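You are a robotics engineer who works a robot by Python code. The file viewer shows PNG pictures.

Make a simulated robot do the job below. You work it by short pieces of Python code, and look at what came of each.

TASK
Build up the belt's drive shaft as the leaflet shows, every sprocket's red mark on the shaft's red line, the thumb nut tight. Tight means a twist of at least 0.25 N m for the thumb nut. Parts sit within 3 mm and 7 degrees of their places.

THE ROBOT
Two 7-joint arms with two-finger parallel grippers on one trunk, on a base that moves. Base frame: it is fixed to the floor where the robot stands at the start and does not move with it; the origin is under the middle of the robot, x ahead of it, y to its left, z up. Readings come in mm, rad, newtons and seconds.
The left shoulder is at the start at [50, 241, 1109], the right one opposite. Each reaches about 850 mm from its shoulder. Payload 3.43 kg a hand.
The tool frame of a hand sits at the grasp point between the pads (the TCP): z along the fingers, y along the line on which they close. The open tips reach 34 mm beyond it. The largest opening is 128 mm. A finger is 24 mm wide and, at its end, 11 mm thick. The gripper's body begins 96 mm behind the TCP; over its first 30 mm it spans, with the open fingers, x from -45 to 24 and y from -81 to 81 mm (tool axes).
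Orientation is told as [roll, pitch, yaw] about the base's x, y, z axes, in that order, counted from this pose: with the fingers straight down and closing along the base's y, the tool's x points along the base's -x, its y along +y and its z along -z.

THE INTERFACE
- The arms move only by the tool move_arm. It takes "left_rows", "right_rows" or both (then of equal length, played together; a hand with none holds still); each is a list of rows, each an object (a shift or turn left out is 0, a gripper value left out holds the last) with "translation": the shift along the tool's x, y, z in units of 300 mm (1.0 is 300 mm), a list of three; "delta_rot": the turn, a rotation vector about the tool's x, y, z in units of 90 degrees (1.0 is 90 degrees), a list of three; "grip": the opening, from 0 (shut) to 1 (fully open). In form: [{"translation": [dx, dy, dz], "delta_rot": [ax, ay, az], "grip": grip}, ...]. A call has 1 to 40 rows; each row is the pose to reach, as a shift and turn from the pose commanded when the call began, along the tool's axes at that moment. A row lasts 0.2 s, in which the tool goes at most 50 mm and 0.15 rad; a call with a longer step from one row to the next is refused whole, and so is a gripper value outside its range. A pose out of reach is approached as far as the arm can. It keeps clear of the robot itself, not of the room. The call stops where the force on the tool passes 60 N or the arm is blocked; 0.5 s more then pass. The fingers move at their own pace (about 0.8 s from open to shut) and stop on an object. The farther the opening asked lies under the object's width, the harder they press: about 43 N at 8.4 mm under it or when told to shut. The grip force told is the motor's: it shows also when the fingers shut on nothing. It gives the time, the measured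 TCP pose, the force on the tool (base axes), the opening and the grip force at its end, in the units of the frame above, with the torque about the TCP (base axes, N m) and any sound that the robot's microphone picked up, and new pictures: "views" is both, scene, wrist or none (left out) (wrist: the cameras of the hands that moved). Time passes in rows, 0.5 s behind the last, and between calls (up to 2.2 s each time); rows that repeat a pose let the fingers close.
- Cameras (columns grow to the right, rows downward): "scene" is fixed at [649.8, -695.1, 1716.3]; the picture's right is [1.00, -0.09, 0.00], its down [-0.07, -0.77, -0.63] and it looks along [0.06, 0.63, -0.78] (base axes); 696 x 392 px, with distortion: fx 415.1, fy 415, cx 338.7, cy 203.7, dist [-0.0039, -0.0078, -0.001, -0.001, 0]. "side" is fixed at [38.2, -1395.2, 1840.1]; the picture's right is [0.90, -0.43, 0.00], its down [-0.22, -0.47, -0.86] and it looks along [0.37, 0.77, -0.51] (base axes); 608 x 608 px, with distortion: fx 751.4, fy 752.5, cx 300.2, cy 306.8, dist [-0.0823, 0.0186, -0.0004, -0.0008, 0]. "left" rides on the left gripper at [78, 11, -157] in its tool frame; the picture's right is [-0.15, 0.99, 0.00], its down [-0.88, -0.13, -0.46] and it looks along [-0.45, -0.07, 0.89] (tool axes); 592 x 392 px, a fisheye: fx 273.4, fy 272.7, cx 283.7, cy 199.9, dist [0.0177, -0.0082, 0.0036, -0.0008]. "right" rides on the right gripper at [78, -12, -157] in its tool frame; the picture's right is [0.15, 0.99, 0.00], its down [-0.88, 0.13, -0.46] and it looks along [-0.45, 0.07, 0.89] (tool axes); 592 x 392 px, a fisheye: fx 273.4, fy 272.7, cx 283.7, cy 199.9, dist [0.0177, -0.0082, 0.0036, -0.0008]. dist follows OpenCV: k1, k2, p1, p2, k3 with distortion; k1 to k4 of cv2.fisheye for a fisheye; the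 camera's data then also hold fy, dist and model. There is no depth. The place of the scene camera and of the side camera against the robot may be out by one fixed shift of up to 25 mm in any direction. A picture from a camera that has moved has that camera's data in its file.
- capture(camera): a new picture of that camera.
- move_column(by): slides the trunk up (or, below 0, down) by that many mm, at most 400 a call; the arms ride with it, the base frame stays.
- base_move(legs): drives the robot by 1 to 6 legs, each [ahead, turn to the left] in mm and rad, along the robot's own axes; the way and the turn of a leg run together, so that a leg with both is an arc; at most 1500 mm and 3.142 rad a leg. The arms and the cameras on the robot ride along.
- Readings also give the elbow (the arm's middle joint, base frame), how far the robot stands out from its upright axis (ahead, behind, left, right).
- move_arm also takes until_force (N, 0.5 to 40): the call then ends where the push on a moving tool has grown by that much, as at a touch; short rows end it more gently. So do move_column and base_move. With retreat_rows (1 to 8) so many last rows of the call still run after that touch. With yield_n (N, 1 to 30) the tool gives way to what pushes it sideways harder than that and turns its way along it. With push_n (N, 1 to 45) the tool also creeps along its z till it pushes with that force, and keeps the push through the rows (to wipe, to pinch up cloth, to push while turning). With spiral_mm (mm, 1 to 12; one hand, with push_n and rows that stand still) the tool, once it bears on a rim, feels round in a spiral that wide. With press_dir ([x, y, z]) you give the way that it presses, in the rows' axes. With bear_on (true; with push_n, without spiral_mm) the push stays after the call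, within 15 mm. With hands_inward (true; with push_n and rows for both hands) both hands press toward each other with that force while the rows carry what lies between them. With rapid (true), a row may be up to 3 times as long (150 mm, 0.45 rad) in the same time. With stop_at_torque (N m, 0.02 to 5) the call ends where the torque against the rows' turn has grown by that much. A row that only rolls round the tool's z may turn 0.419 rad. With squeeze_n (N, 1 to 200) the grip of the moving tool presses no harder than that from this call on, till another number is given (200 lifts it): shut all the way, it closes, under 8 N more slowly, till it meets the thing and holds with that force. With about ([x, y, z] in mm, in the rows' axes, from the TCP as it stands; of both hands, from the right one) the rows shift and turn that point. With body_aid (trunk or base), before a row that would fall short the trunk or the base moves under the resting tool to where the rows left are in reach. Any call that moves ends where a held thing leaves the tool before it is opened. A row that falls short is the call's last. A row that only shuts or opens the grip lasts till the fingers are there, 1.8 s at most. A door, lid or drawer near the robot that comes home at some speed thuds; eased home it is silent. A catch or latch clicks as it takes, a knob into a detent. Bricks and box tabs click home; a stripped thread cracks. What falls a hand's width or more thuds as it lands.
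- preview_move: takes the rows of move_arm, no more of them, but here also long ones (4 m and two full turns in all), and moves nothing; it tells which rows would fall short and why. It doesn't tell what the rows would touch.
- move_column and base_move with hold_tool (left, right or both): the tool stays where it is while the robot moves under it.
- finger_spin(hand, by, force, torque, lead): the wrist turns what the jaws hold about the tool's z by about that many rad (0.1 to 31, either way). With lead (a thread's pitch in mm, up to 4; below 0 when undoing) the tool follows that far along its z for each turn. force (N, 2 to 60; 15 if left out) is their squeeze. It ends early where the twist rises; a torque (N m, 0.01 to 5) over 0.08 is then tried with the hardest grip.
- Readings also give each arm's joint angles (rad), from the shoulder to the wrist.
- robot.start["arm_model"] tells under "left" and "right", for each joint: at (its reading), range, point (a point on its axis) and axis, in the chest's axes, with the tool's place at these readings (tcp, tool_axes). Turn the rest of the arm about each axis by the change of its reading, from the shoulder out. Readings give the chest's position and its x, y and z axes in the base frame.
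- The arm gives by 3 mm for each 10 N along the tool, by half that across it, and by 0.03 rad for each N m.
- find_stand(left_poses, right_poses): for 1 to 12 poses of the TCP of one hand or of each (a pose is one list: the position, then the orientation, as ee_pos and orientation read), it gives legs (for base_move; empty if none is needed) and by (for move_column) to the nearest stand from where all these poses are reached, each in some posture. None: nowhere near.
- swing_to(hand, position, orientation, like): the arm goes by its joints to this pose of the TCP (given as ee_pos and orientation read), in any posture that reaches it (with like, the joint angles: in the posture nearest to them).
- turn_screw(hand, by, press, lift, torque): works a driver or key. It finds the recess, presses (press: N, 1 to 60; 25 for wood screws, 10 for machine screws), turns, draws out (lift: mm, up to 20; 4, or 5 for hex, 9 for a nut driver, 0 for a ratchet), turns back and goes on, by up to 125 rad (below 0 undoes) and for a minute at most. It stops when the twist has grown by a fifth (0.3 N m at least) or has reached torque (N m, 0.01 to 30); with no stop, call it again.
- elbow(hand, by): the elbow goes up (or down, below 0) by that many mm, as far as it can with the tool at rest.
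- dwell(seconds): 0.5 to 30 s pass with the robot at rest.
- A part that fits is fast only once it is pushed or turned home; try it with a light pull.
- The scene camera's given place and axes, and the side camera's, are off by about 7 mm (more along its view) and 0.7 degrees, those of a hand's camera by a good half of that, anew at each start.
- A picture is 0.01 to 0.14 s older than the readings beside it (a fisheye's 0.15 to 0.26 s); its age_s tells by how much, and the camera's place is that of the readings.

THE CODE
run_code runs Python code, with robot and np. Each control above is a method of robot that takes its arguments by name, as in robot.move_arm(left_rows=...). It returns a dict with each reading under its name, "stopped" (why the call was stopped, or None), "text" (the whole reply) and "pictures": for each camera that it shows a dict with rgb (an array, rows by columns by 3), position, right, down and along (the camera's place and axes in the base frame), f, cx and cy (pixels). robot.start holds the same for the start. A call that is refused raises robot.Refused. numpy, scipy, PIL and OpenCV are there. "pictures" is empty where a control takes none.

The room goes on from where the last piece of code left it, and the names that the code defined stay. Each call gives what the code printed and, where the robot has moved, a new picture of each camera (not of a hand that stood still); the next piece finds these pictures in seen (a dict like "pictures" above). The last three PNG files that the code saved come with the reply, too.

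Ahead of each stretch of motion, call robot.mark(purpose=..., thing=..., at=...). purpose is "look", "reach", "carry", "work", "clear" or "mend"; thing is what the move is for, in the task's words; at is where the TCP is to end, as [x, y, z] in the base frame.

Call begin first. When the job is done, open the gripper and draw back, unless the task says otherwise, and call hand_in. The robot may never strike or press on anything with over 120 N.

Request:
begin()

```text
The code runs in /workdir/runs/start0.
time: 0.0
left_ee_pos: [336.7, 156.3, 1174.3]
left_orientation: [-0.002, 0.0, -0.002]
left_force: [0.0, 0.3, 0.2]
left_wrist_torque: [0.02, 0.01, 0.0]
left_grip_width: 127.7
left_finger_force: 0.1
left_joint angles: [2.229, 0.635, -1.374, 1.731, 2.25, -2.011, 1.307]
left_elbow: [254.5, 407.0, 1272.4]
right_ee_pos: [476.3, -172.7, 1135.2]
right_orientation: [0.0, -0.001, 0.0]
right_force: [-0.2, -0.4, -0.4]
right_wrist_torque: [0.02, 0.01, -0.02]
right_grip_width: 128.1
right_finger_force: 0.0
right_joint angles: [2.039, 0.51, -1.435, 1.321, -1.236, 2.011, -2.225]
right_elbow: [298.2, -375.1, 1238.9]
trunk travel left (down, up): [-280.0, 121.0]
robot x, y, heading: [0.8, -1.6, 0.001]
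stands out: [525.0, 280.0, 475.0, 442.0]
chest position: [-0.4, 0.3, 1107.5]
chest axes: [[1.0, 0.0, 0.0], [0.0, 1.0, 0.0], [0.0, 0.0, 1.0]]
at 0 s; pictures: scene, right, left, side
```

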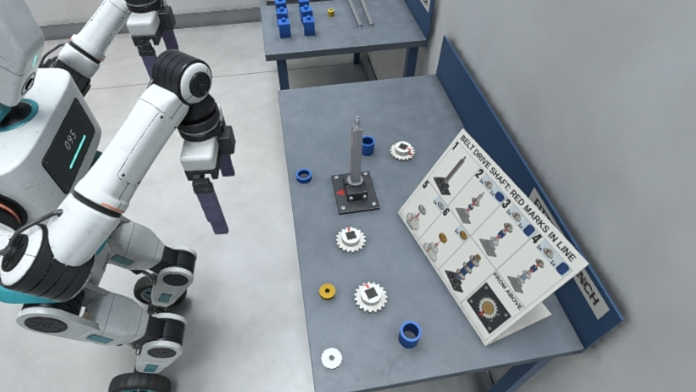

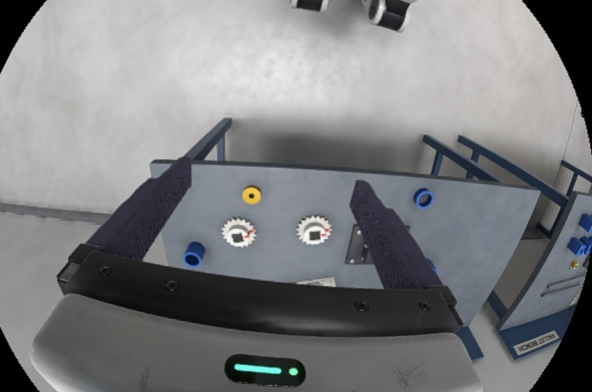

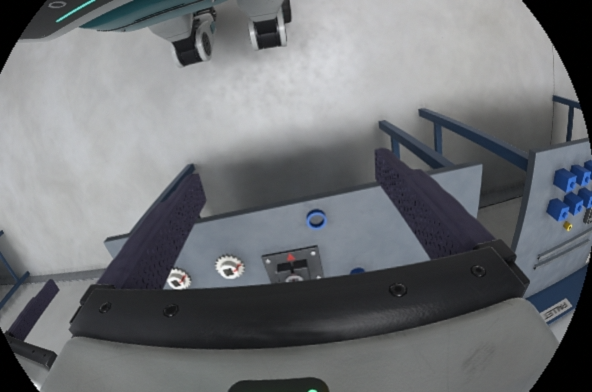

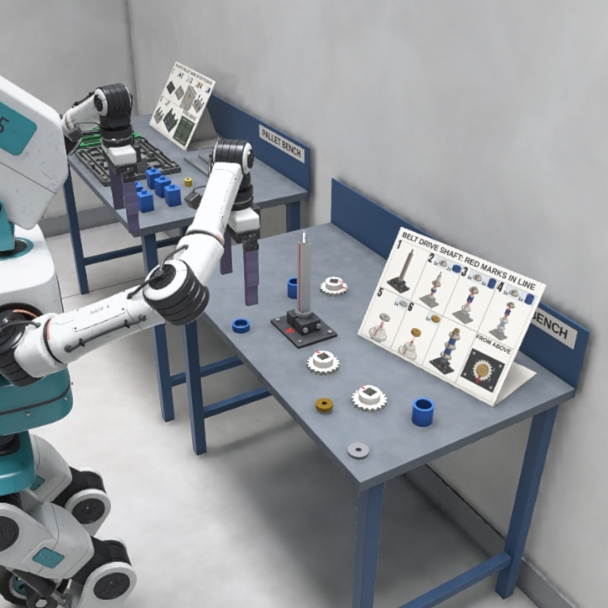

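```python
from PIL import Image
import cv2, os
print(os.getcwd(), os.listdir('.'))
S=robot.start
print(S.keys())
for k,p in S['pictures'].items():
    print(k,{a:(b if a!='rgb' else b.shape) for a,b in p.items()})
def crop(p,x0,y0,x1,y1,s,name):
    im=Image.fromarray(p['rgb'] if isinstance(p,dict) else p).crop((x0,y0,x1,y1)).resize((int((x1-x0)*s),int((y1-y0)*s)),Image.BICUBIC)
    im.save(name)
crop(S['pictures']['scene'],390,120,600,350,5,'a.png')
crop(S['pictures']['side'],350,215,560,415,5,'b.png')
crop(S['pictures']['scene'],280,100,450,380,4,'c.png')
print(S['arm_model'])
```

```text
/workdir/runs/start0 ['now.json', '.link', '.new', '.mark', '.shown', 'printed.txt', 'pics']
dict_keys(['stopped', 'text', 'time', 'left_ee_pos', 'left_orientation', 'left_force', 'left_wrist_torque', 'left_grip_width', 'left_finger_force', 'left_joint angles', 'left_elbow', 'right_ee_pos', 'right_orientation', 'right_force', 'right_wrist_torque', 'right_grip_width', 'right_finger_force', 'right_joint angles', 'right_elbow', 'trunk travel left (down, up)', 'robot x, y, heading', 'stands out', 'chest position', 'chest axes', 'pictures', 'arm_model'])
scene {'position': array([ 649.8, -695.1, 1716.3]), 'right': array([ 0.9959, -0.0903,  0.    ]), 'down': array([-0.0702, -0.7739, -0.6294]), 'along': array([ 0.0568,  0.6268, -0.7771]), 'f': 415.1, 'cx': 338.7, 'cy': 203.7, 'fy': 415.0, 'dist': array([-0.0039, -0.0078, -0.001 , -0.001 ,  0.    ]), 'model': 'radial', 'age_s': 0.042, 'rgb': (392, 696, 3)}
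right {'position': array([ 400.5, -184.5, 1289.8]), 'right': array([-1.455e-01,  9.893e-01,  5.000e-04]), 'down': array([0.8803, 0.1293, 0.4566]), 'along': array([ 0.4517,  0.0669, -0.8897]), 'f': 273.4, 'cx': 283.7, 'cy': 199.9, 'fy': 272.7, 'dist': array([ 0.0177, -0.0082,  0.0036, -0.0008]), 'model': 'fisheye', 'age_s': 0.226, 'rgb': (392, 592, 3)}
left {'position': array([ 260.3,  167.3, 1330.7]), 'right': array([ 1.493e-01,  9.888e-01, -3.000e-04]), 'down': array([ 0.8805, -0.1328,  0.4551]), 'along': array([ 0.45  , -0.0682, -0.8905]), 'f': 273.4, 'cx': 283.7, 'cy': 199.9, 'fy': 272.7, 'dist': array([ 0.0177, -0.0082,  0.0036, -0.0008]), 'model': 'fisheye', 'age_s': 0.22, 'rgb': (392, 592, 3)}
side {'position': array([   38.2, -1395.2,  1840.1]), 'right': array([ 0.9033, -0.429 ,  0.    ]), 'down': array([-0.2209, -0.465 , -0.8573]), 'along': array([ 0.3678,  0.7744, -0.5148]), 'f': 751.4, 'cx': 300.2, 'cy': 306.8, 'fy': 752.5, 'dist': array([-0.0823,  0.0186, -0.0004, -0.0008,  0.    ]), 'model': 'radial', 'age_s': 0.043, 'rgb': (608, 608, 3)}
{'left': {'at': [2.22931, 0.63582, -1.3734, 1.73154, 2.25008, -2.0101, 1.30812], 'range': [[-1.15192, 2.96706], [-0.40143, 2.56563], [-2.56563, 2.56563], [0.03491, 2.51327], [-2.86234, 2.86234], [-2.00713, 2.00713], [-3.00197, 3.00197]], 'point': [[50.0, 176.8, 0.0], [50.0, 241.2, 0.0], [109.2, 296.4, 45.8], [254.1, 409.5, 162.9], [290.2, 334.8, 215.1], [338.0, 156.5, 302.1], [338.0, 156.4, 247.1]], 'axis': [[0.0, -1.0, 0.0], [-0.612, 0.0, 0.7908], [-0.6363, -0.5938, -0.4924], [0.6922, -0.1578, -0.7042], [-0.2342, 0.8738, -0.4261], [-0.966, -0.2587, 0.0005], [0.0003, 0.001, 1.0]], 'slides': [False, False, False, False, False, False, False], 'tcp': [337.9, 156.3, 66.1], 'tool_axes': [[-1.0, 0.0011, 0.0003], [0.0011, 1.0, -0.001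], [-0.0003, -0.001, -1.0]]}, 'right': {'at': [2.03802, 0.50964, -1.43431, 1.32156, -1.23604, 2.00992, -2.22495], 'range': [[-1.15192, 2.96706], [-0.40143, 2.56563], [-2.56563, 2.56563], [0.03491, 2.51327], [-2.86234, 2.86234], [-2.00713, 2.00713], [-3.00197, 3.00197]], 'point': [[50.0, -176.7, 0.0], [50.0, -241.1, 0.0], [122.5, -286.5, 36.6], [299.0, -375.1, 128.7], [365.2, -319.9, 175.5], [477.6, -173.5, 262.3], [477.6, -173.5, 207.3]], 'axis': [[0.0, -1.0, 0.0], [0.4504, 0.0, -0.8928], [0.7794, -0.4879, 0.3932], [-0.5055, -0.1187, 0.8546], [0.551, 0.7178, 0.4256], [-0.7932, 0.609, 0.0], [0.0003, 0.0003, -1.0]], 'slides': [False, False, False, False, False, False, False], 'tcp': [477.7, -173.4, 26.3], 'tool_axes': [[-1.0, 0.0006, -0.0003], [0.0006, 1.0, 0.0003], [0.0003, 0.0003, -1.0]]}}
at 0 s; pictures: a.png, b.png, c.png
```

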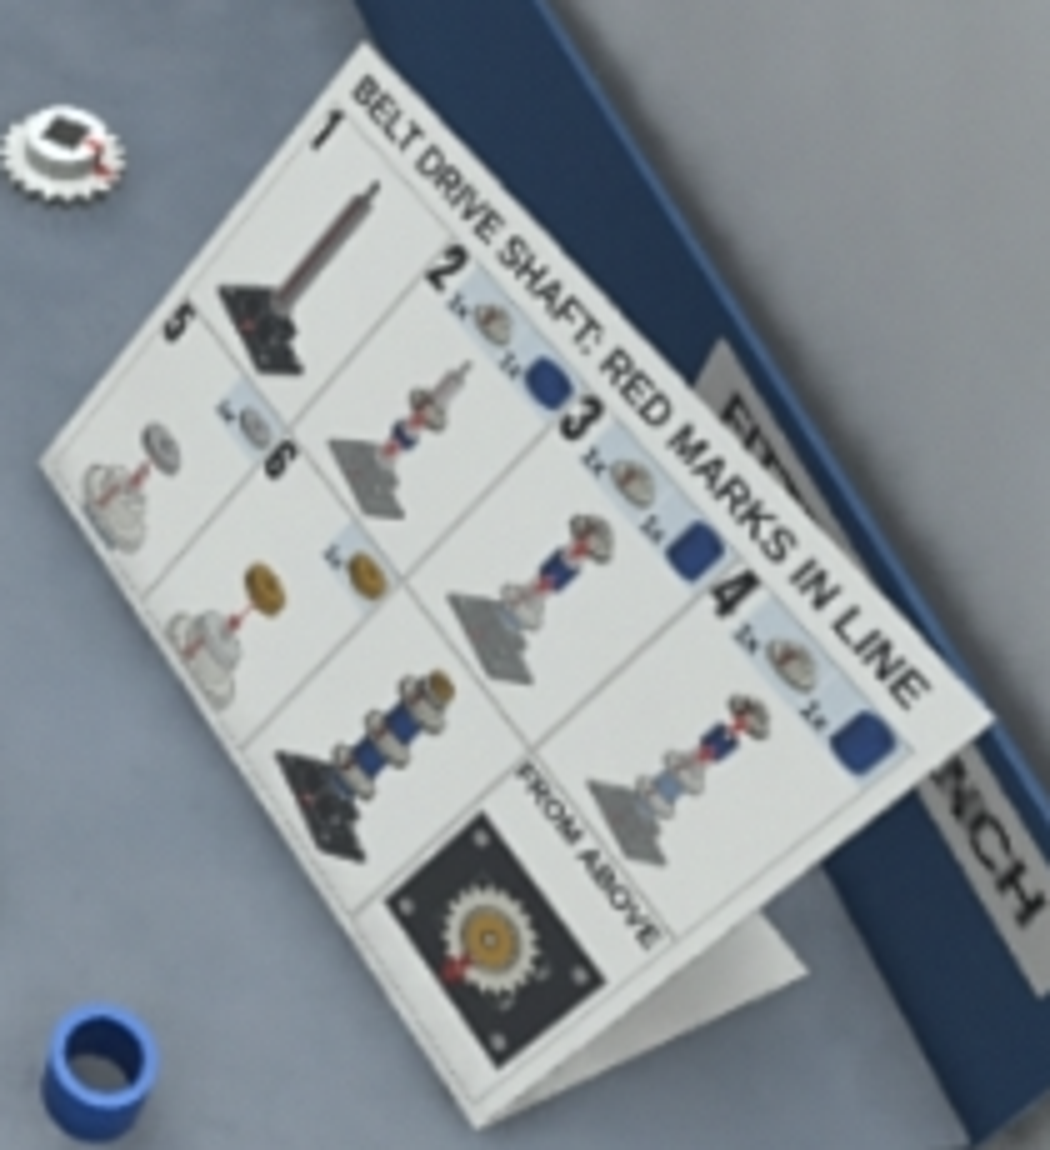

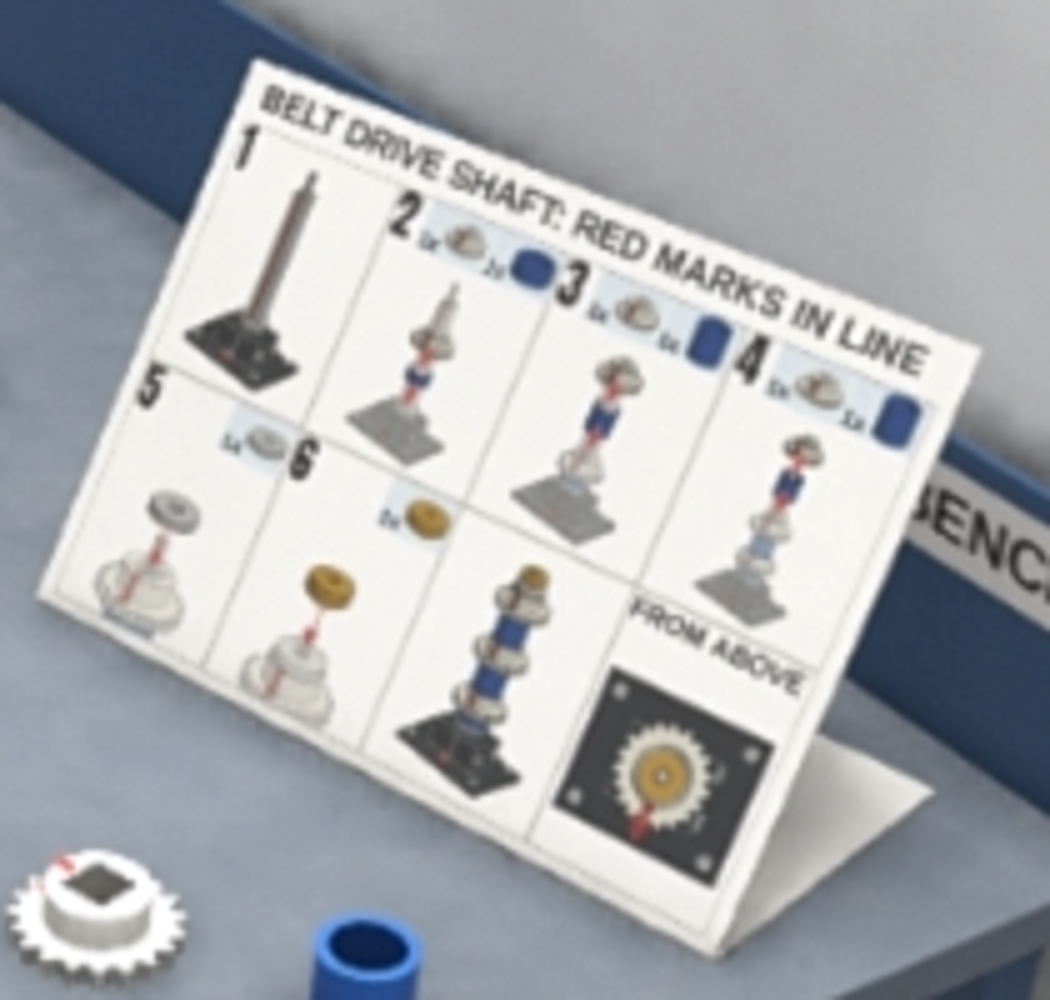

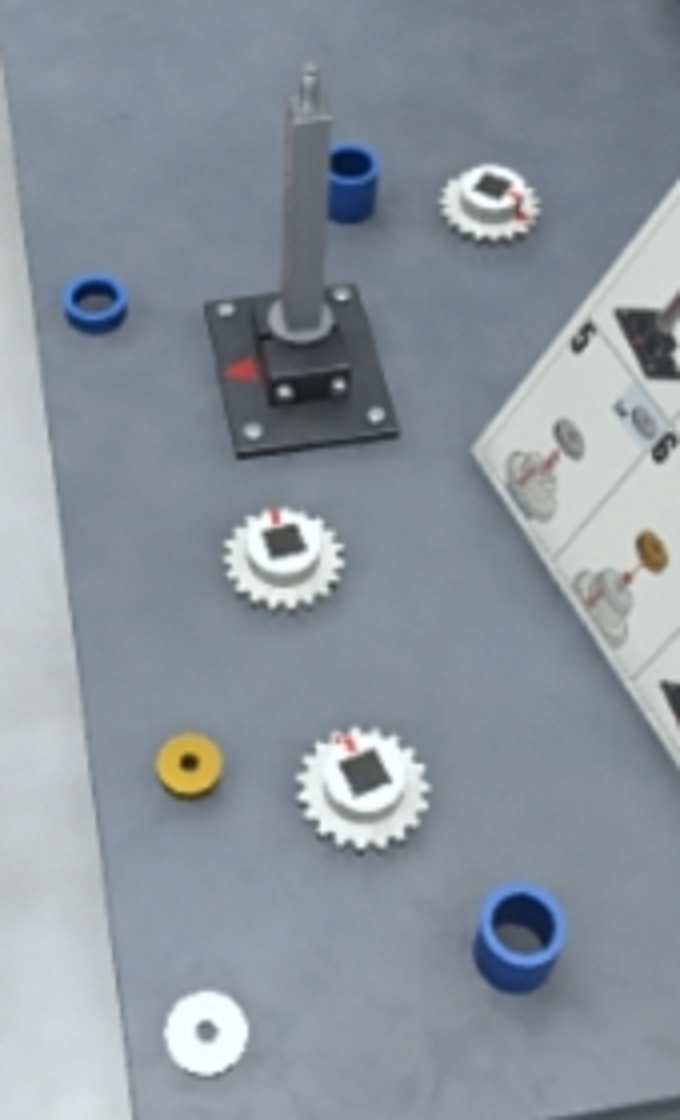

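```python
def cap(cam,n=1):
    ps=[robot.capture(camera=cam)['pictures'][cam] for i in range(n)]
    p=dict(ps[-1]); p['rgb']=np.mean([q['rgb'].astype(float) for q in ps],0).round().astype(np.uint8)
    return p
r=robot.capture(camera='scene'); print(r['text'])
P0={c:cap(c,4) for c in ['scene','side','left','right']}
r=robot.capture(camera='scene'); print(r['text'])
def rect(p,pts,name,W=1400,H=1000):
    Hm=cv2.getPerspectiveTransform(np.float32(pts),np.float32([[0,0],[W,0],[W,H],[0,H]]))
    Image.fromarray(cv2.warpPerspective(p['rgb'],Hm,(W,H),flags=cv2.INTER_CUBIC)).save(name)
rect(P0['scene'],[[390+365/5,120+40/5],[390+995/5,120+718/5],[390+478/5,120+1130/5],[390+40/5,120+462/5]],'a.png')
rect(P0['side'],[[350+255/5,215+60/5],[350+982/5,215+348/5],[350+722/5,215+958/5],[350+38/5,215+597/5]],'b.png')
crop(P0['side'],220,220,450,470,5,'c.png')
```

```text
taken
taken
at 0 s; pictures: a.png, b.png, c.png
```

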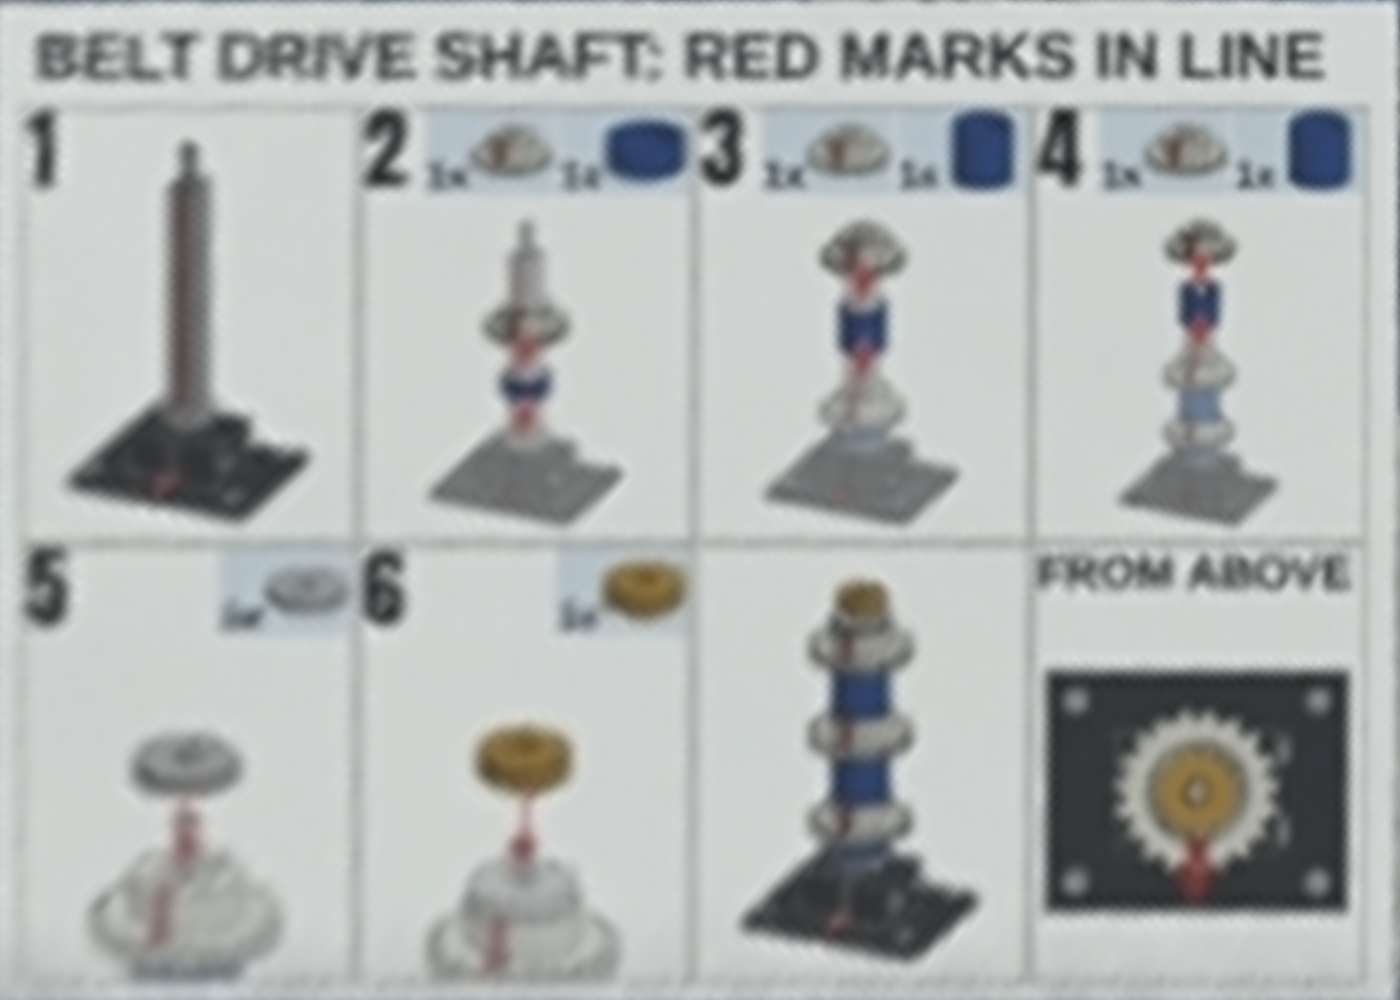

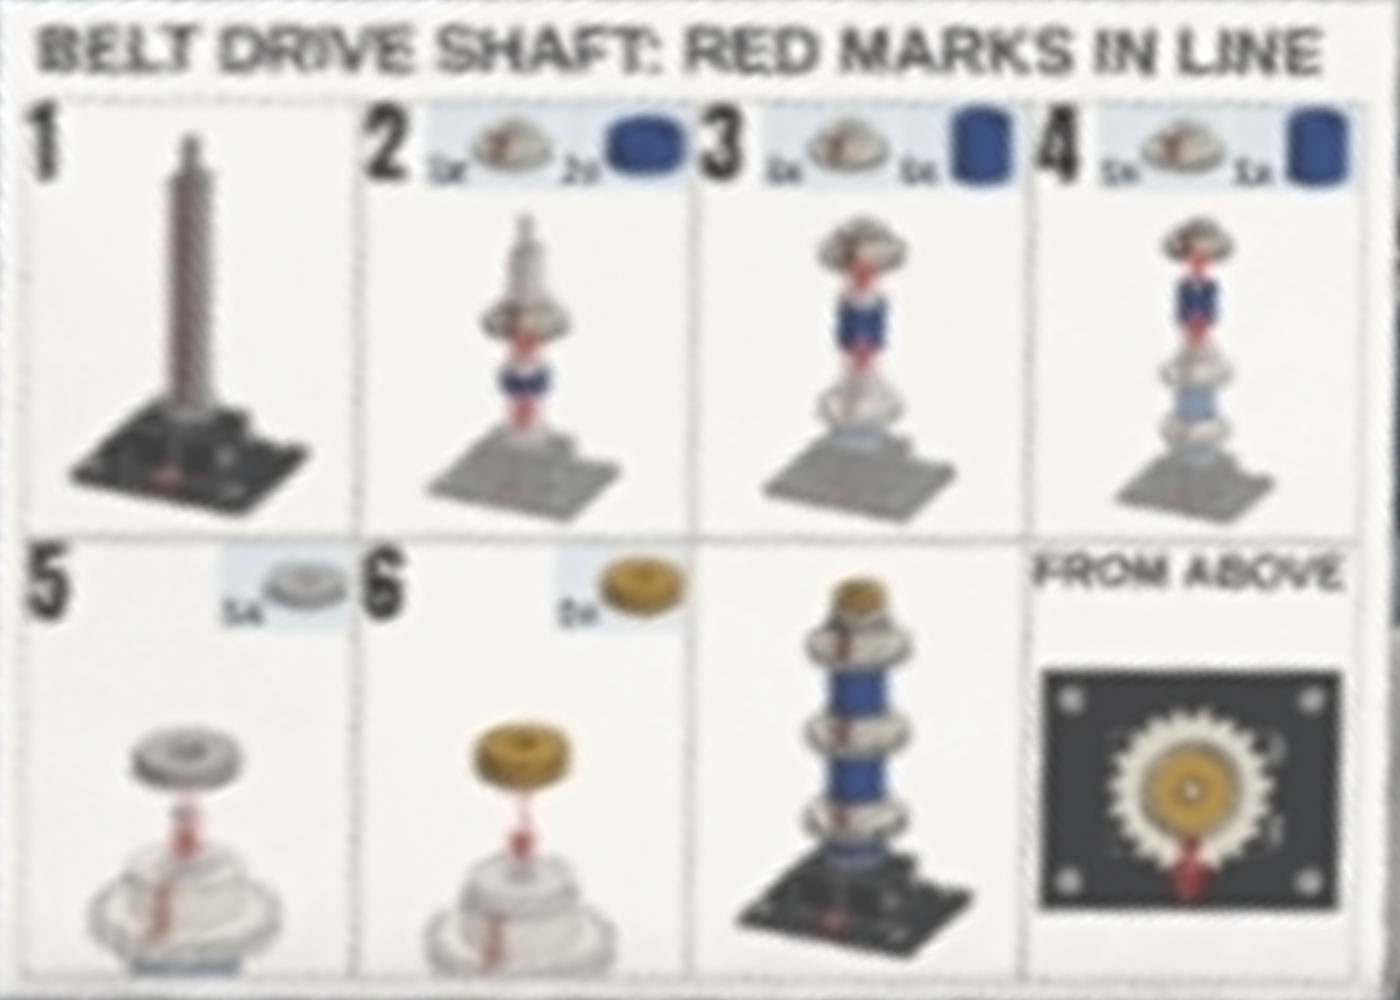

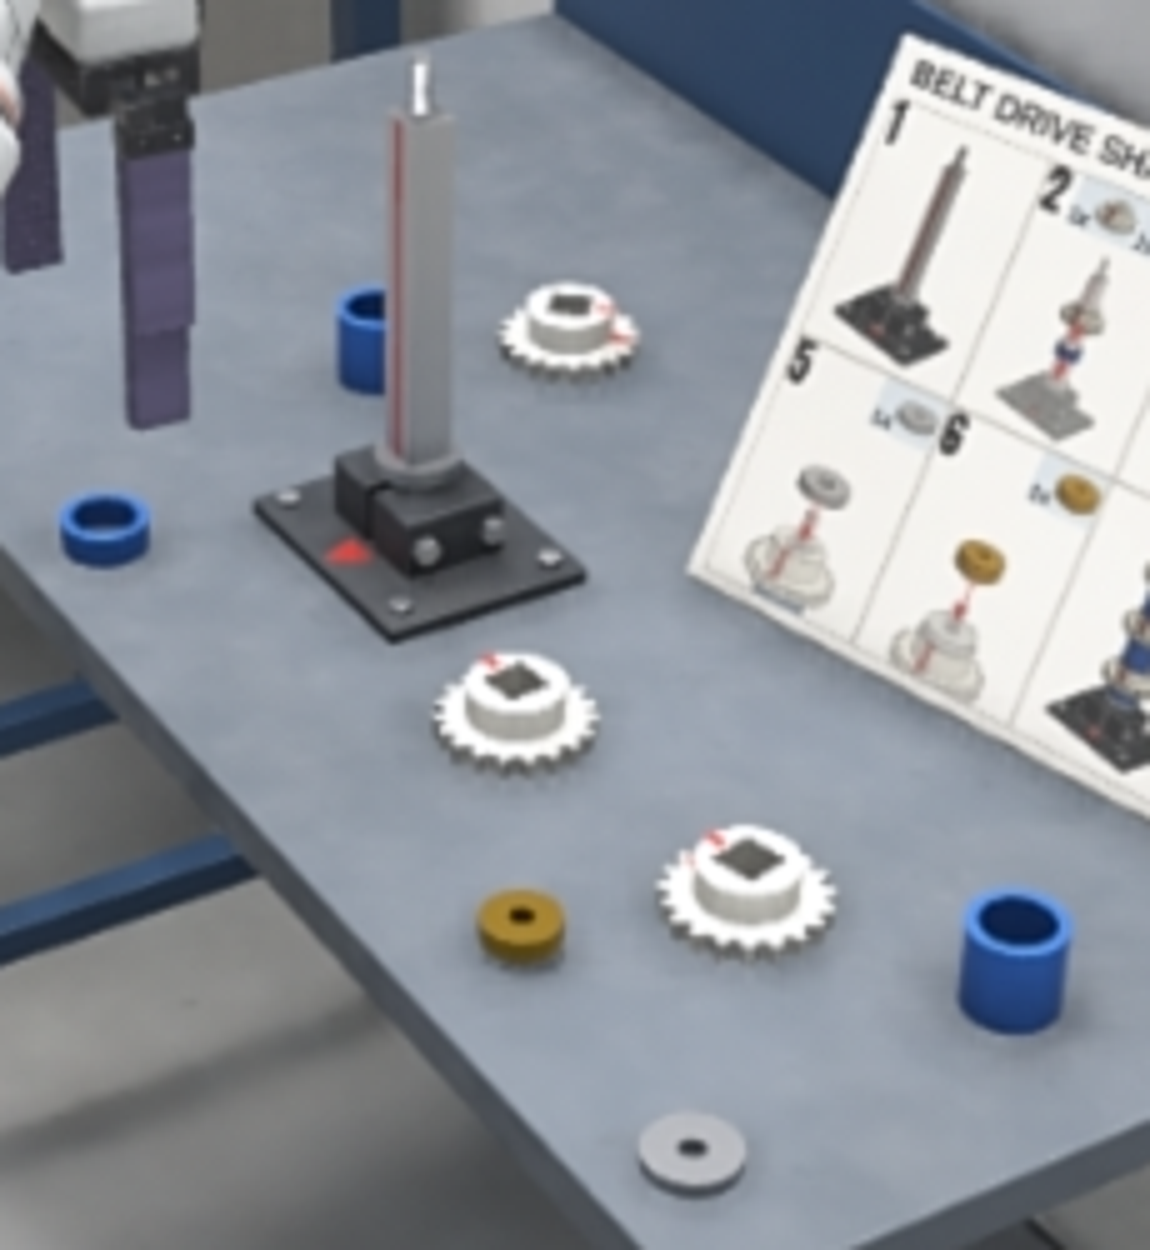

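```python
from scipy.spatial.transform import Rotation as Rot
from scipy.optimize import least_squares
np.set_printoptions(precision=3,suppress=True,linewidth=150)
def Kof(p): return np.array([[p['f'],0,p['cx']],[0,p['fy'],p['cy']],[0,0,1.]])
def Rof(p):
    M=np.array([p['right'],p['down'],p['along']],float).T
    u,s,v=np.linalg.svd(M); return u@v
def projc(p,Xc):
    Xc=np.atleast_2d(Xc); d=p['dist']
    if p['model']=='fisheye':
        r=np.hypot(Xc[:,0],Xc[:,1])+1e-12; th=np.arctan2(r,Xc[:,2])
        td=th*(1+d[0]*th**2+d[1]*th**4+d[2]*th**6+d[3]*th**8)
        x=Xc[:,0]/r*td;y=Xc[:,1]/r*td
    else:
        a=Xc[:,0]/Xc[:,2];b=Xc[:,1]/Xc[:,2];r2=a*a+b*b
        k=1+d[0]*r2+d[1]*r2**2+d[4]*r2**3
        x=a*k+2*d[2]*a*b+d[3]*(r2+2*a*a); y=b*k+d[2]*(r2+2*b*b)+2*d[3]*a*b
    return np.c_[p['f']*x+p['cx'],p['fy']*y+p['cy']]
def proj(p,X):
    return projc(p,(np.atleast_2d(X)-p['position'])@Rof(p))
def ray(p,uv):
    uv=np.array(uv,float).reshape(-1,1,2)
    if p['model']=='fisheye': n=cv2.fisheye.undistortPoints(uv,Kof(p),np.array(p['dist'],float))
    else: n=cv2.undistortPoints(uv,Kof(p),np.array(p['dist'],float))
    n=np.c_[n.reshape(-1,2),np.ones(len(n))]@Rof(p).T
    return n/np.linalg.norm(n,axis=1)[:,None]
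def onz(p,uv,z):
    d=ray(p,uv); return p['position']+d*((z-p['position'][2])/d[:,2])[:,None]
def tri(obs):
    A=np.zeros((3,3));b=np.zeros(3)
    for p,uv in obs:
        d=ray(p,uv)[0];M=np.eye(3)-np.outer(d,d);A+=M;b+=M@p['position']
    X=np.linalg.solve(A,b)
    return X,[ (proj(p,X)[0]-uv).round(1) for p,uv in obs]
sc=lambda x,y:np.array([280+x/4-.5,100+y/4-.5]); sd=lambda x,y:np.array([220+x/5-.5,220+y/5-.5])
obs={'tip':(sc(310,66),sd(421,58)),'short':(sc(96,296),sd(105,514)),'sprA':(sc(284,541),sd(516,680)),'sprB':(sc(365,773),sd(749,858)),'sprC':(sc(492,186),sd(570,303)),
'nut':(sc(189,762),sd(521,915)),'wash':(sc(207,1031),sd(692,1147)),'longR':(sc(521,921),sd(1018,919)),'s1':(sc(226,309),sd(289,496)),'s2':(sc(253,430),sd(400,603)),'s3':(sc(377,413),sd(549,556))}
for k,(a,b) in obs.items(): print(k,*tri([(P0['scene'],a),(P0['side'],b)]))
crop(P0['right'],170,160,450,290,5,'a.png')
crop(P0['left'],150,190,390,300,6,'b.png')
```

```text
tip [ 770.239  125.429 1044.457] [array([-0.1, -0.1]), array([0.1, 0.1])]
short [619.503 192.879 779.224] [array([-0.5, -0.6]), array([0.7, 0.6])]
sprA [736.868 -59.077 795.24 ] [array([-0.9, -0.9]), array([1.3, 0.7])]
sprB [ 766.419 -236.101  799.337] [array([-1.3, -1.1]), array([1.7, 0.6])]
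sprC [944.989 282.353 784.458] [array([-0.7, -0.8]), array([1. , 0.6])]
nut [ 661.576 -212.516  785.582] [array([-0.9, -0.9]), array([1.3, 0.6])]
wash [ 659.354 -376.052  780.15 ] [array([-1.2, -1. ]), array([1.6, 0.6])]
longR [ 838.833 -343.668  816.792] [array([-1.3, -0.9]), array([1.6, 0.4])]
s1 [718.534 175.299 773.892] [array([-0.6, -0.7]), array([0.8, 0.6])]
s2 [727.262  53.574 775.468] [array([-0.8, -0.8]), array([1. , 0.7])]
s3 [819.32   64.23  772.223] [array([-0.9, -0.9]), array([1.2, 0.7])]
at 0 s; pictures: a.png, b.png
```

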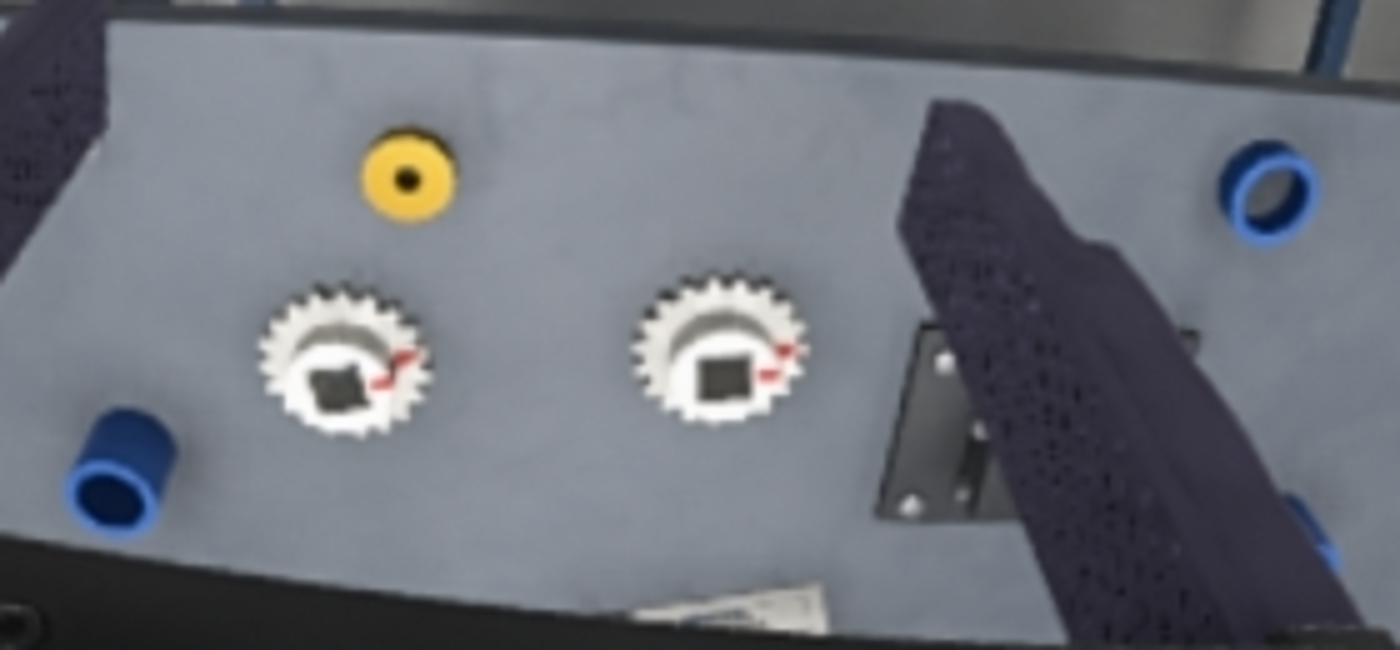

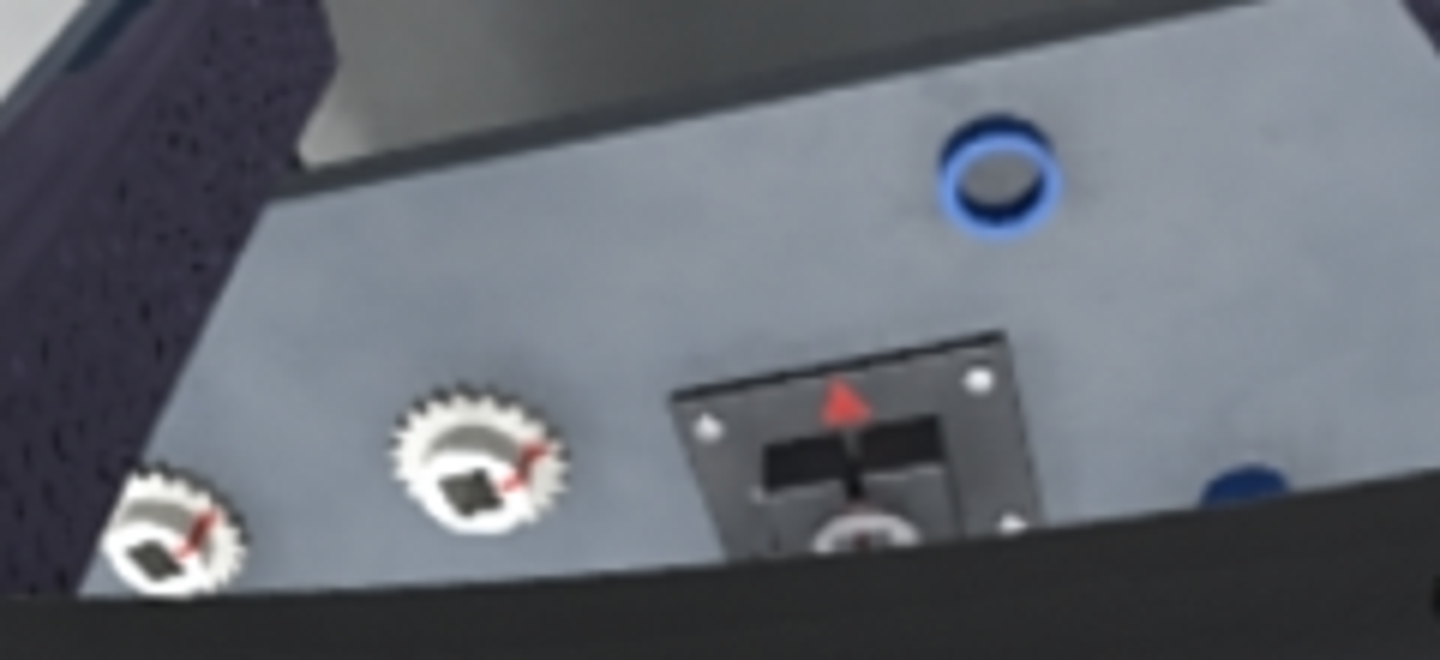

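```python
from PIL import ImageDraw
R0=np.diag([-1.,1,-1])
def Rtool(o): return Rot.from_euler('xyz',o).as_matrix()@R0
def rpy(R): return Rot.from_matrix(R@R0.T).as_euler('xyz')
def pose(r,h): return np.array(r[h+'_ee_pos'],float),Rtool(r[h+'_orientation'])
def show(p,box,s,name=None,pts=None,lines=None,gain=1,gamma=1):
    x0,y0,x1,y1=[int(v) for v in box]
    a=np.clip(255*(p['rgb']/255.*gain)**gamma,0,255).astype(np.uint8)
    im=Image.fromarray(a).crop((x0,y0,x1,y1)).resize((int((x1-x0)*s),int((y1-y0)*s)),Image.BICUBIC)
    d=ImageDraw.Draw(im)
    f=lambda uv:(np.atleast_2d(uv)+.5-[x0,y0])*s
    if pts is not None:
        for u,v in f(pts): d.ellipse([u-1.5,v-1.5,u+1.5,v+1.5],fill=(0,255,0))
    for L in (lines or []): d.line([tuple(q) for q in f(L)],fill=(255,0,255),width=1)
    if name: im.save(name)
    return im
def tile(ims,name,cols=None):
    cols=cols or len(ims); w=max(i.width for i in ims);h=max(i.height for i in ims)
    T=Image.new('RGB',(w*cols,h*((len(ims)+cols-1)//cols)))
    for k,i in enumerate(ims): T.paste(i,((k%cols)*w,(k//cols)*h))
    T.save(name)
tips=np.array([[sx*12,sy*y,34] for sx in(-1,1) for sy in(-1,1) for y in (64,75)])
W={h:pose(S,h)[0]+tips@pose(S,h)[1].T for h in('left','right')}
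allt=np.r_[W['left'],W['right']]
tile([show(P0[h],(60,120,540,330),3,pts=proj(P0[h],W[h]),gamma=.6) for h in('left','right')],'a.png',1)
show(P0['scene'],(0,0,340,392),3.5,'b.png',pts=proj(P0['scene'],allt),gamma=.7)
show(P0['side'],(50,70,290,320),5,'c.png',pts=proj(P0['side'],allt),gamma=.7)
```

```text
at 0 s; pictures: a.png, b.png, c.png
```

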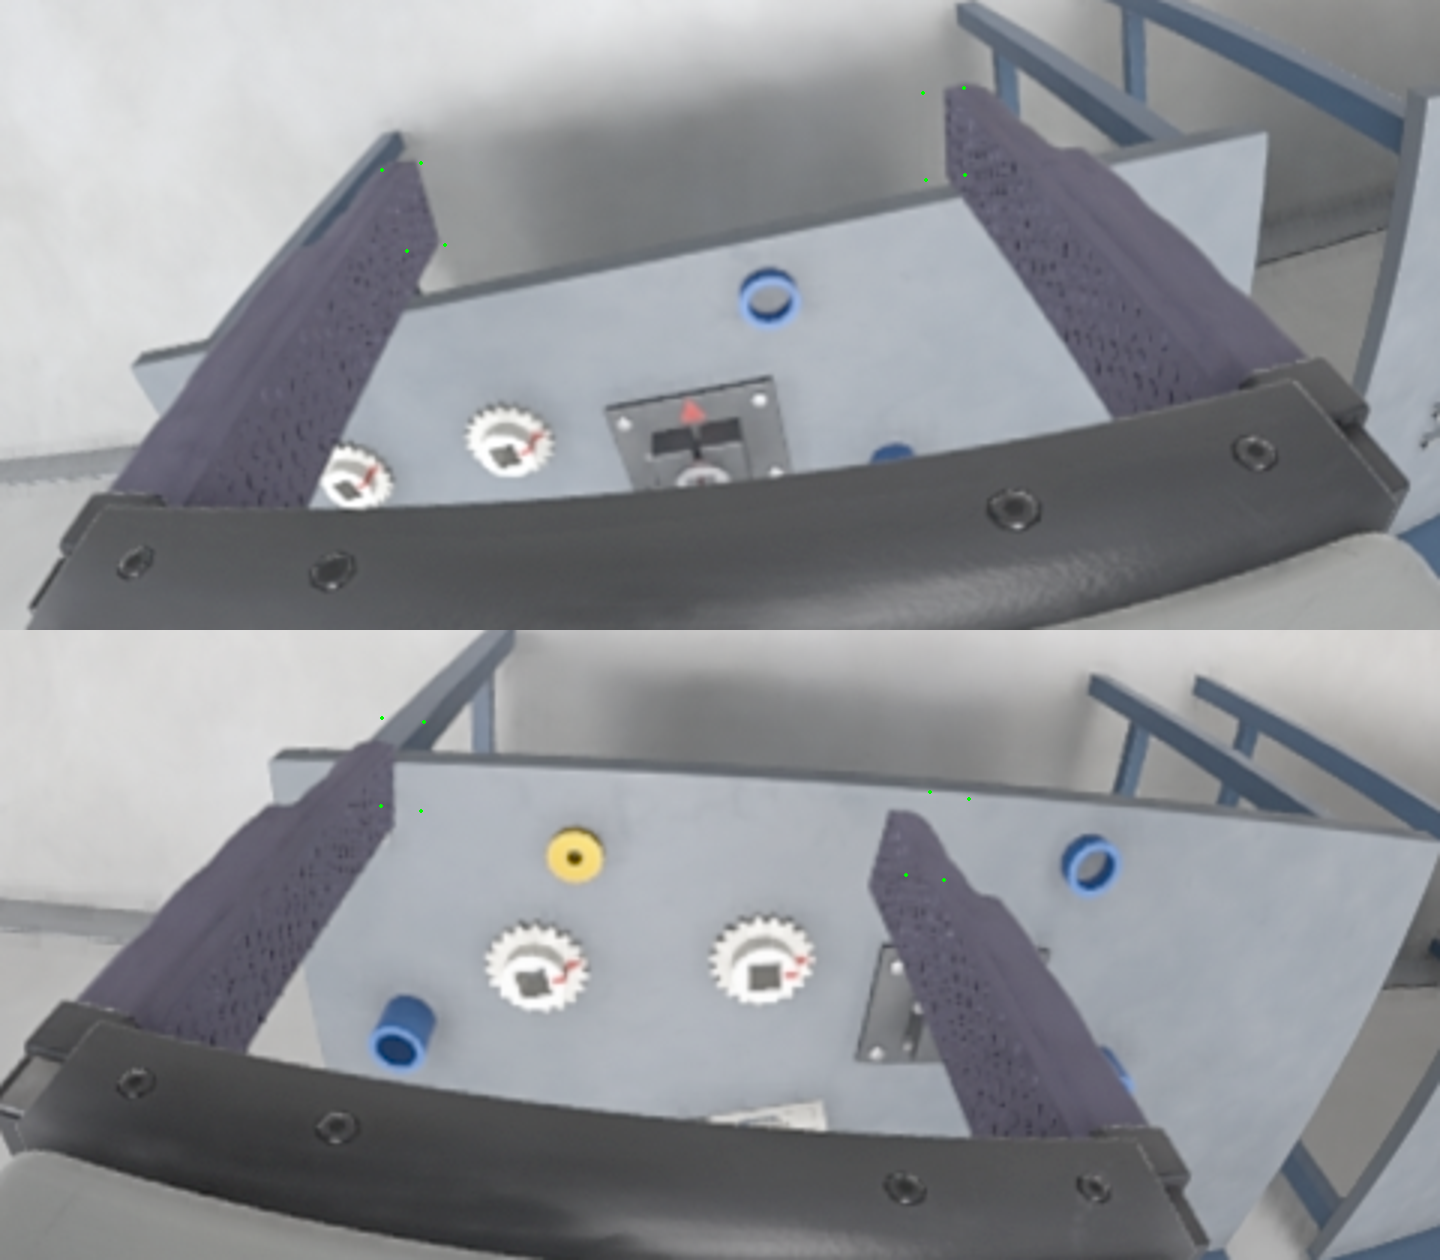

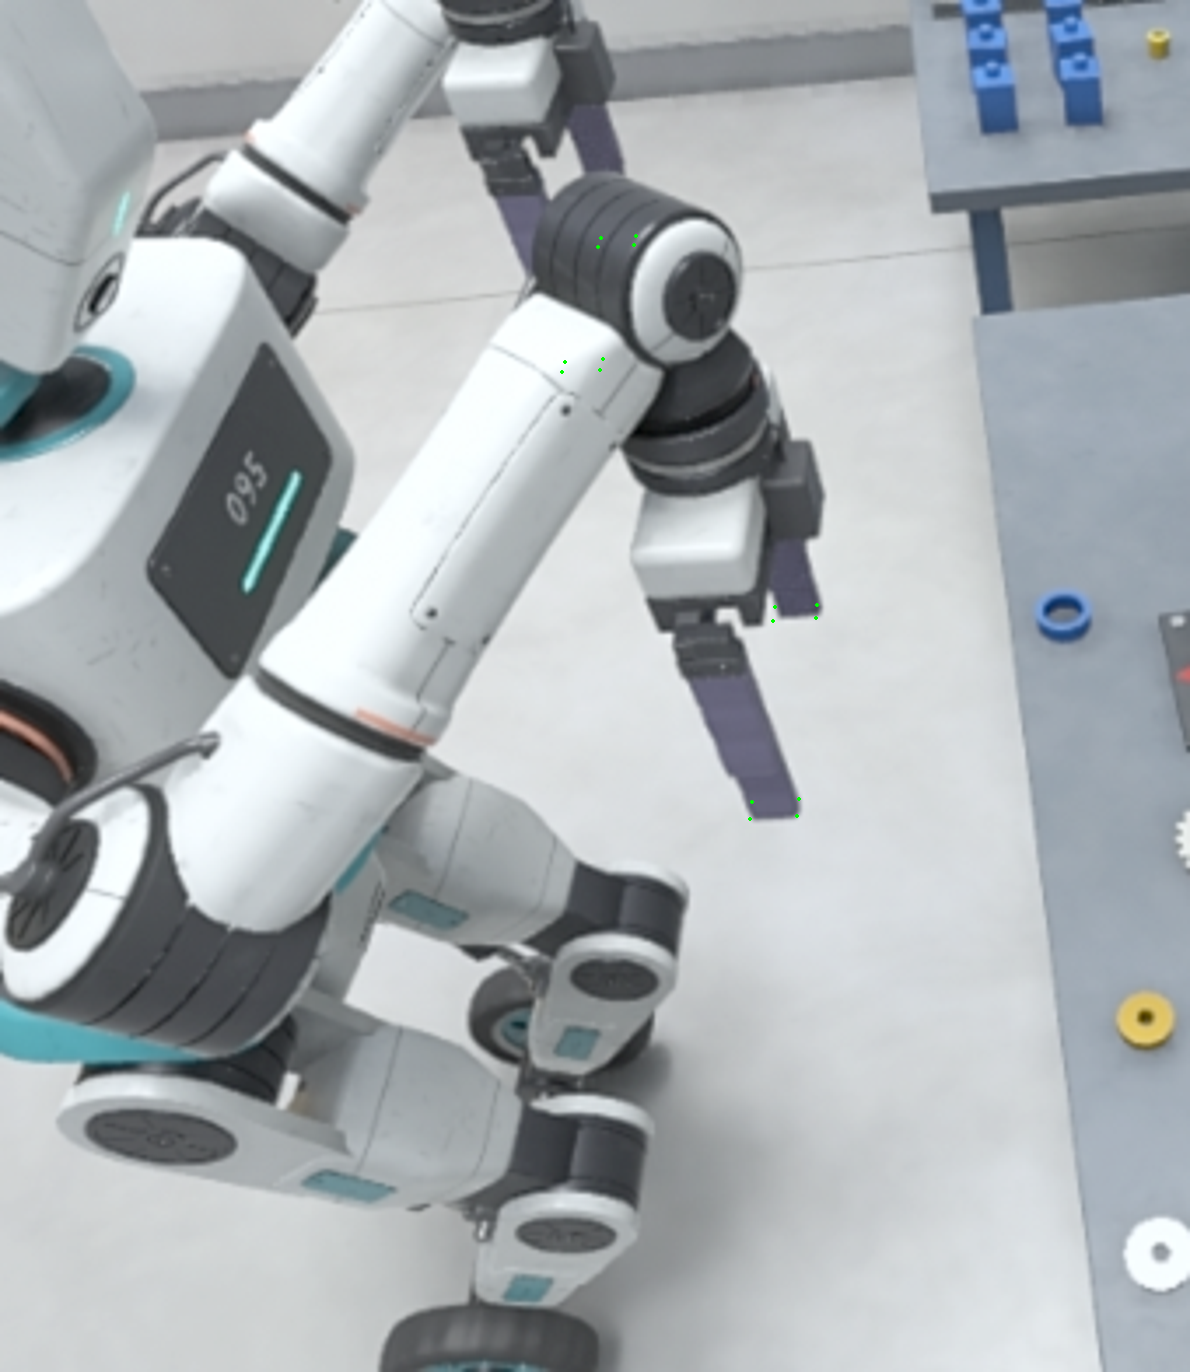

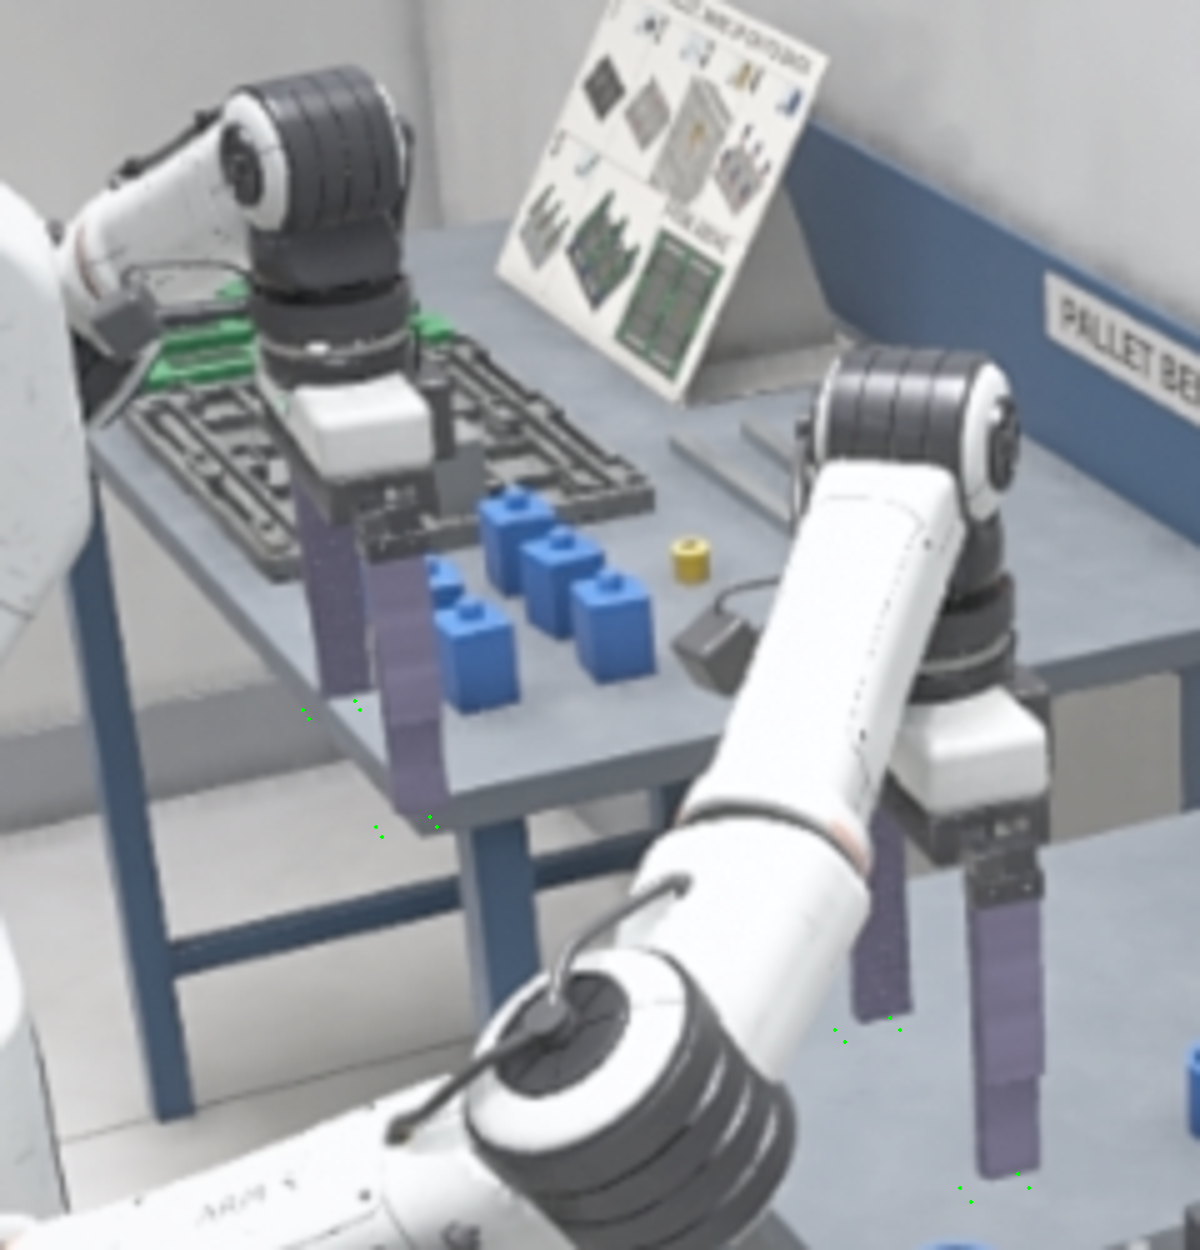

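```python
for h in('left','right'):
    t,R=pose(S,h); p=P0[h]
    print(h,(p['position']-t)@R,'\n',(R.T@Rof(p)).T)
def grid(p,box,s,step=5,**k):
    im=show(p,box,s,**k); d=ImageDraw.Draw(im); x0,y0,x1,y1=[int(v) for v in box]
    for x in range(-(-x0//step)*step,x1,step):
        u=(x+.5-x0)*s; d.line([u,0,u,6],fill=(255,255,0)); 
        if x%(2*step)==0: d.text((u-8,7),str(x),fill=(255,0,0))
    for y in range(-(-y0//step)*step,y1,step):
        v=(y+.5-y0)*s; d.line([0,v,6,v],fill=(255,255,0)); 
        if y%(2*step)==0: d.text((7,v-5),str(y),fill=(255,0,0))
    for x in range(-(-x0//step)*step,x1,step):
        for y in range(-(-y0//step)*step,y1,step): d.point([(x+.5-x0)*s,(y+.5-y0)*s],fill=(255,255,0))
    return im
tile([grid(P0['left'],(160,150,220,210),10,gamma=.6),grid(P0['left'],(360,140,420,200),10,gamma=.6),grid(P0['right'],(150,140,210,200),10,gamma=.6),grid(P0['right'],(340,165,400,225),10,gamma=.6)],'a.png',2)
tile([grid(P0['left'],(60,230,540,340),3,10,gamma=.5),grid(P0['right'],(30,230,510,340),3,10,gamma=.5)],'b.png',1)
```

```text
left [  76.422   10.534 -156.421] 
 [[-0.147  0.989 -0.002]
 [-0.881 -0.132 -0.455]
 [-0.45  -0.066  0.891]]
right [  75.645  -11.8   -154.676] 
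 [[ 0.146  0.989 -0.001]
 [-0.881  0.129 -0.456]
 [-0.451  0.067  0.89 ]]
at 0 s; pictures: a.png, b.png
```

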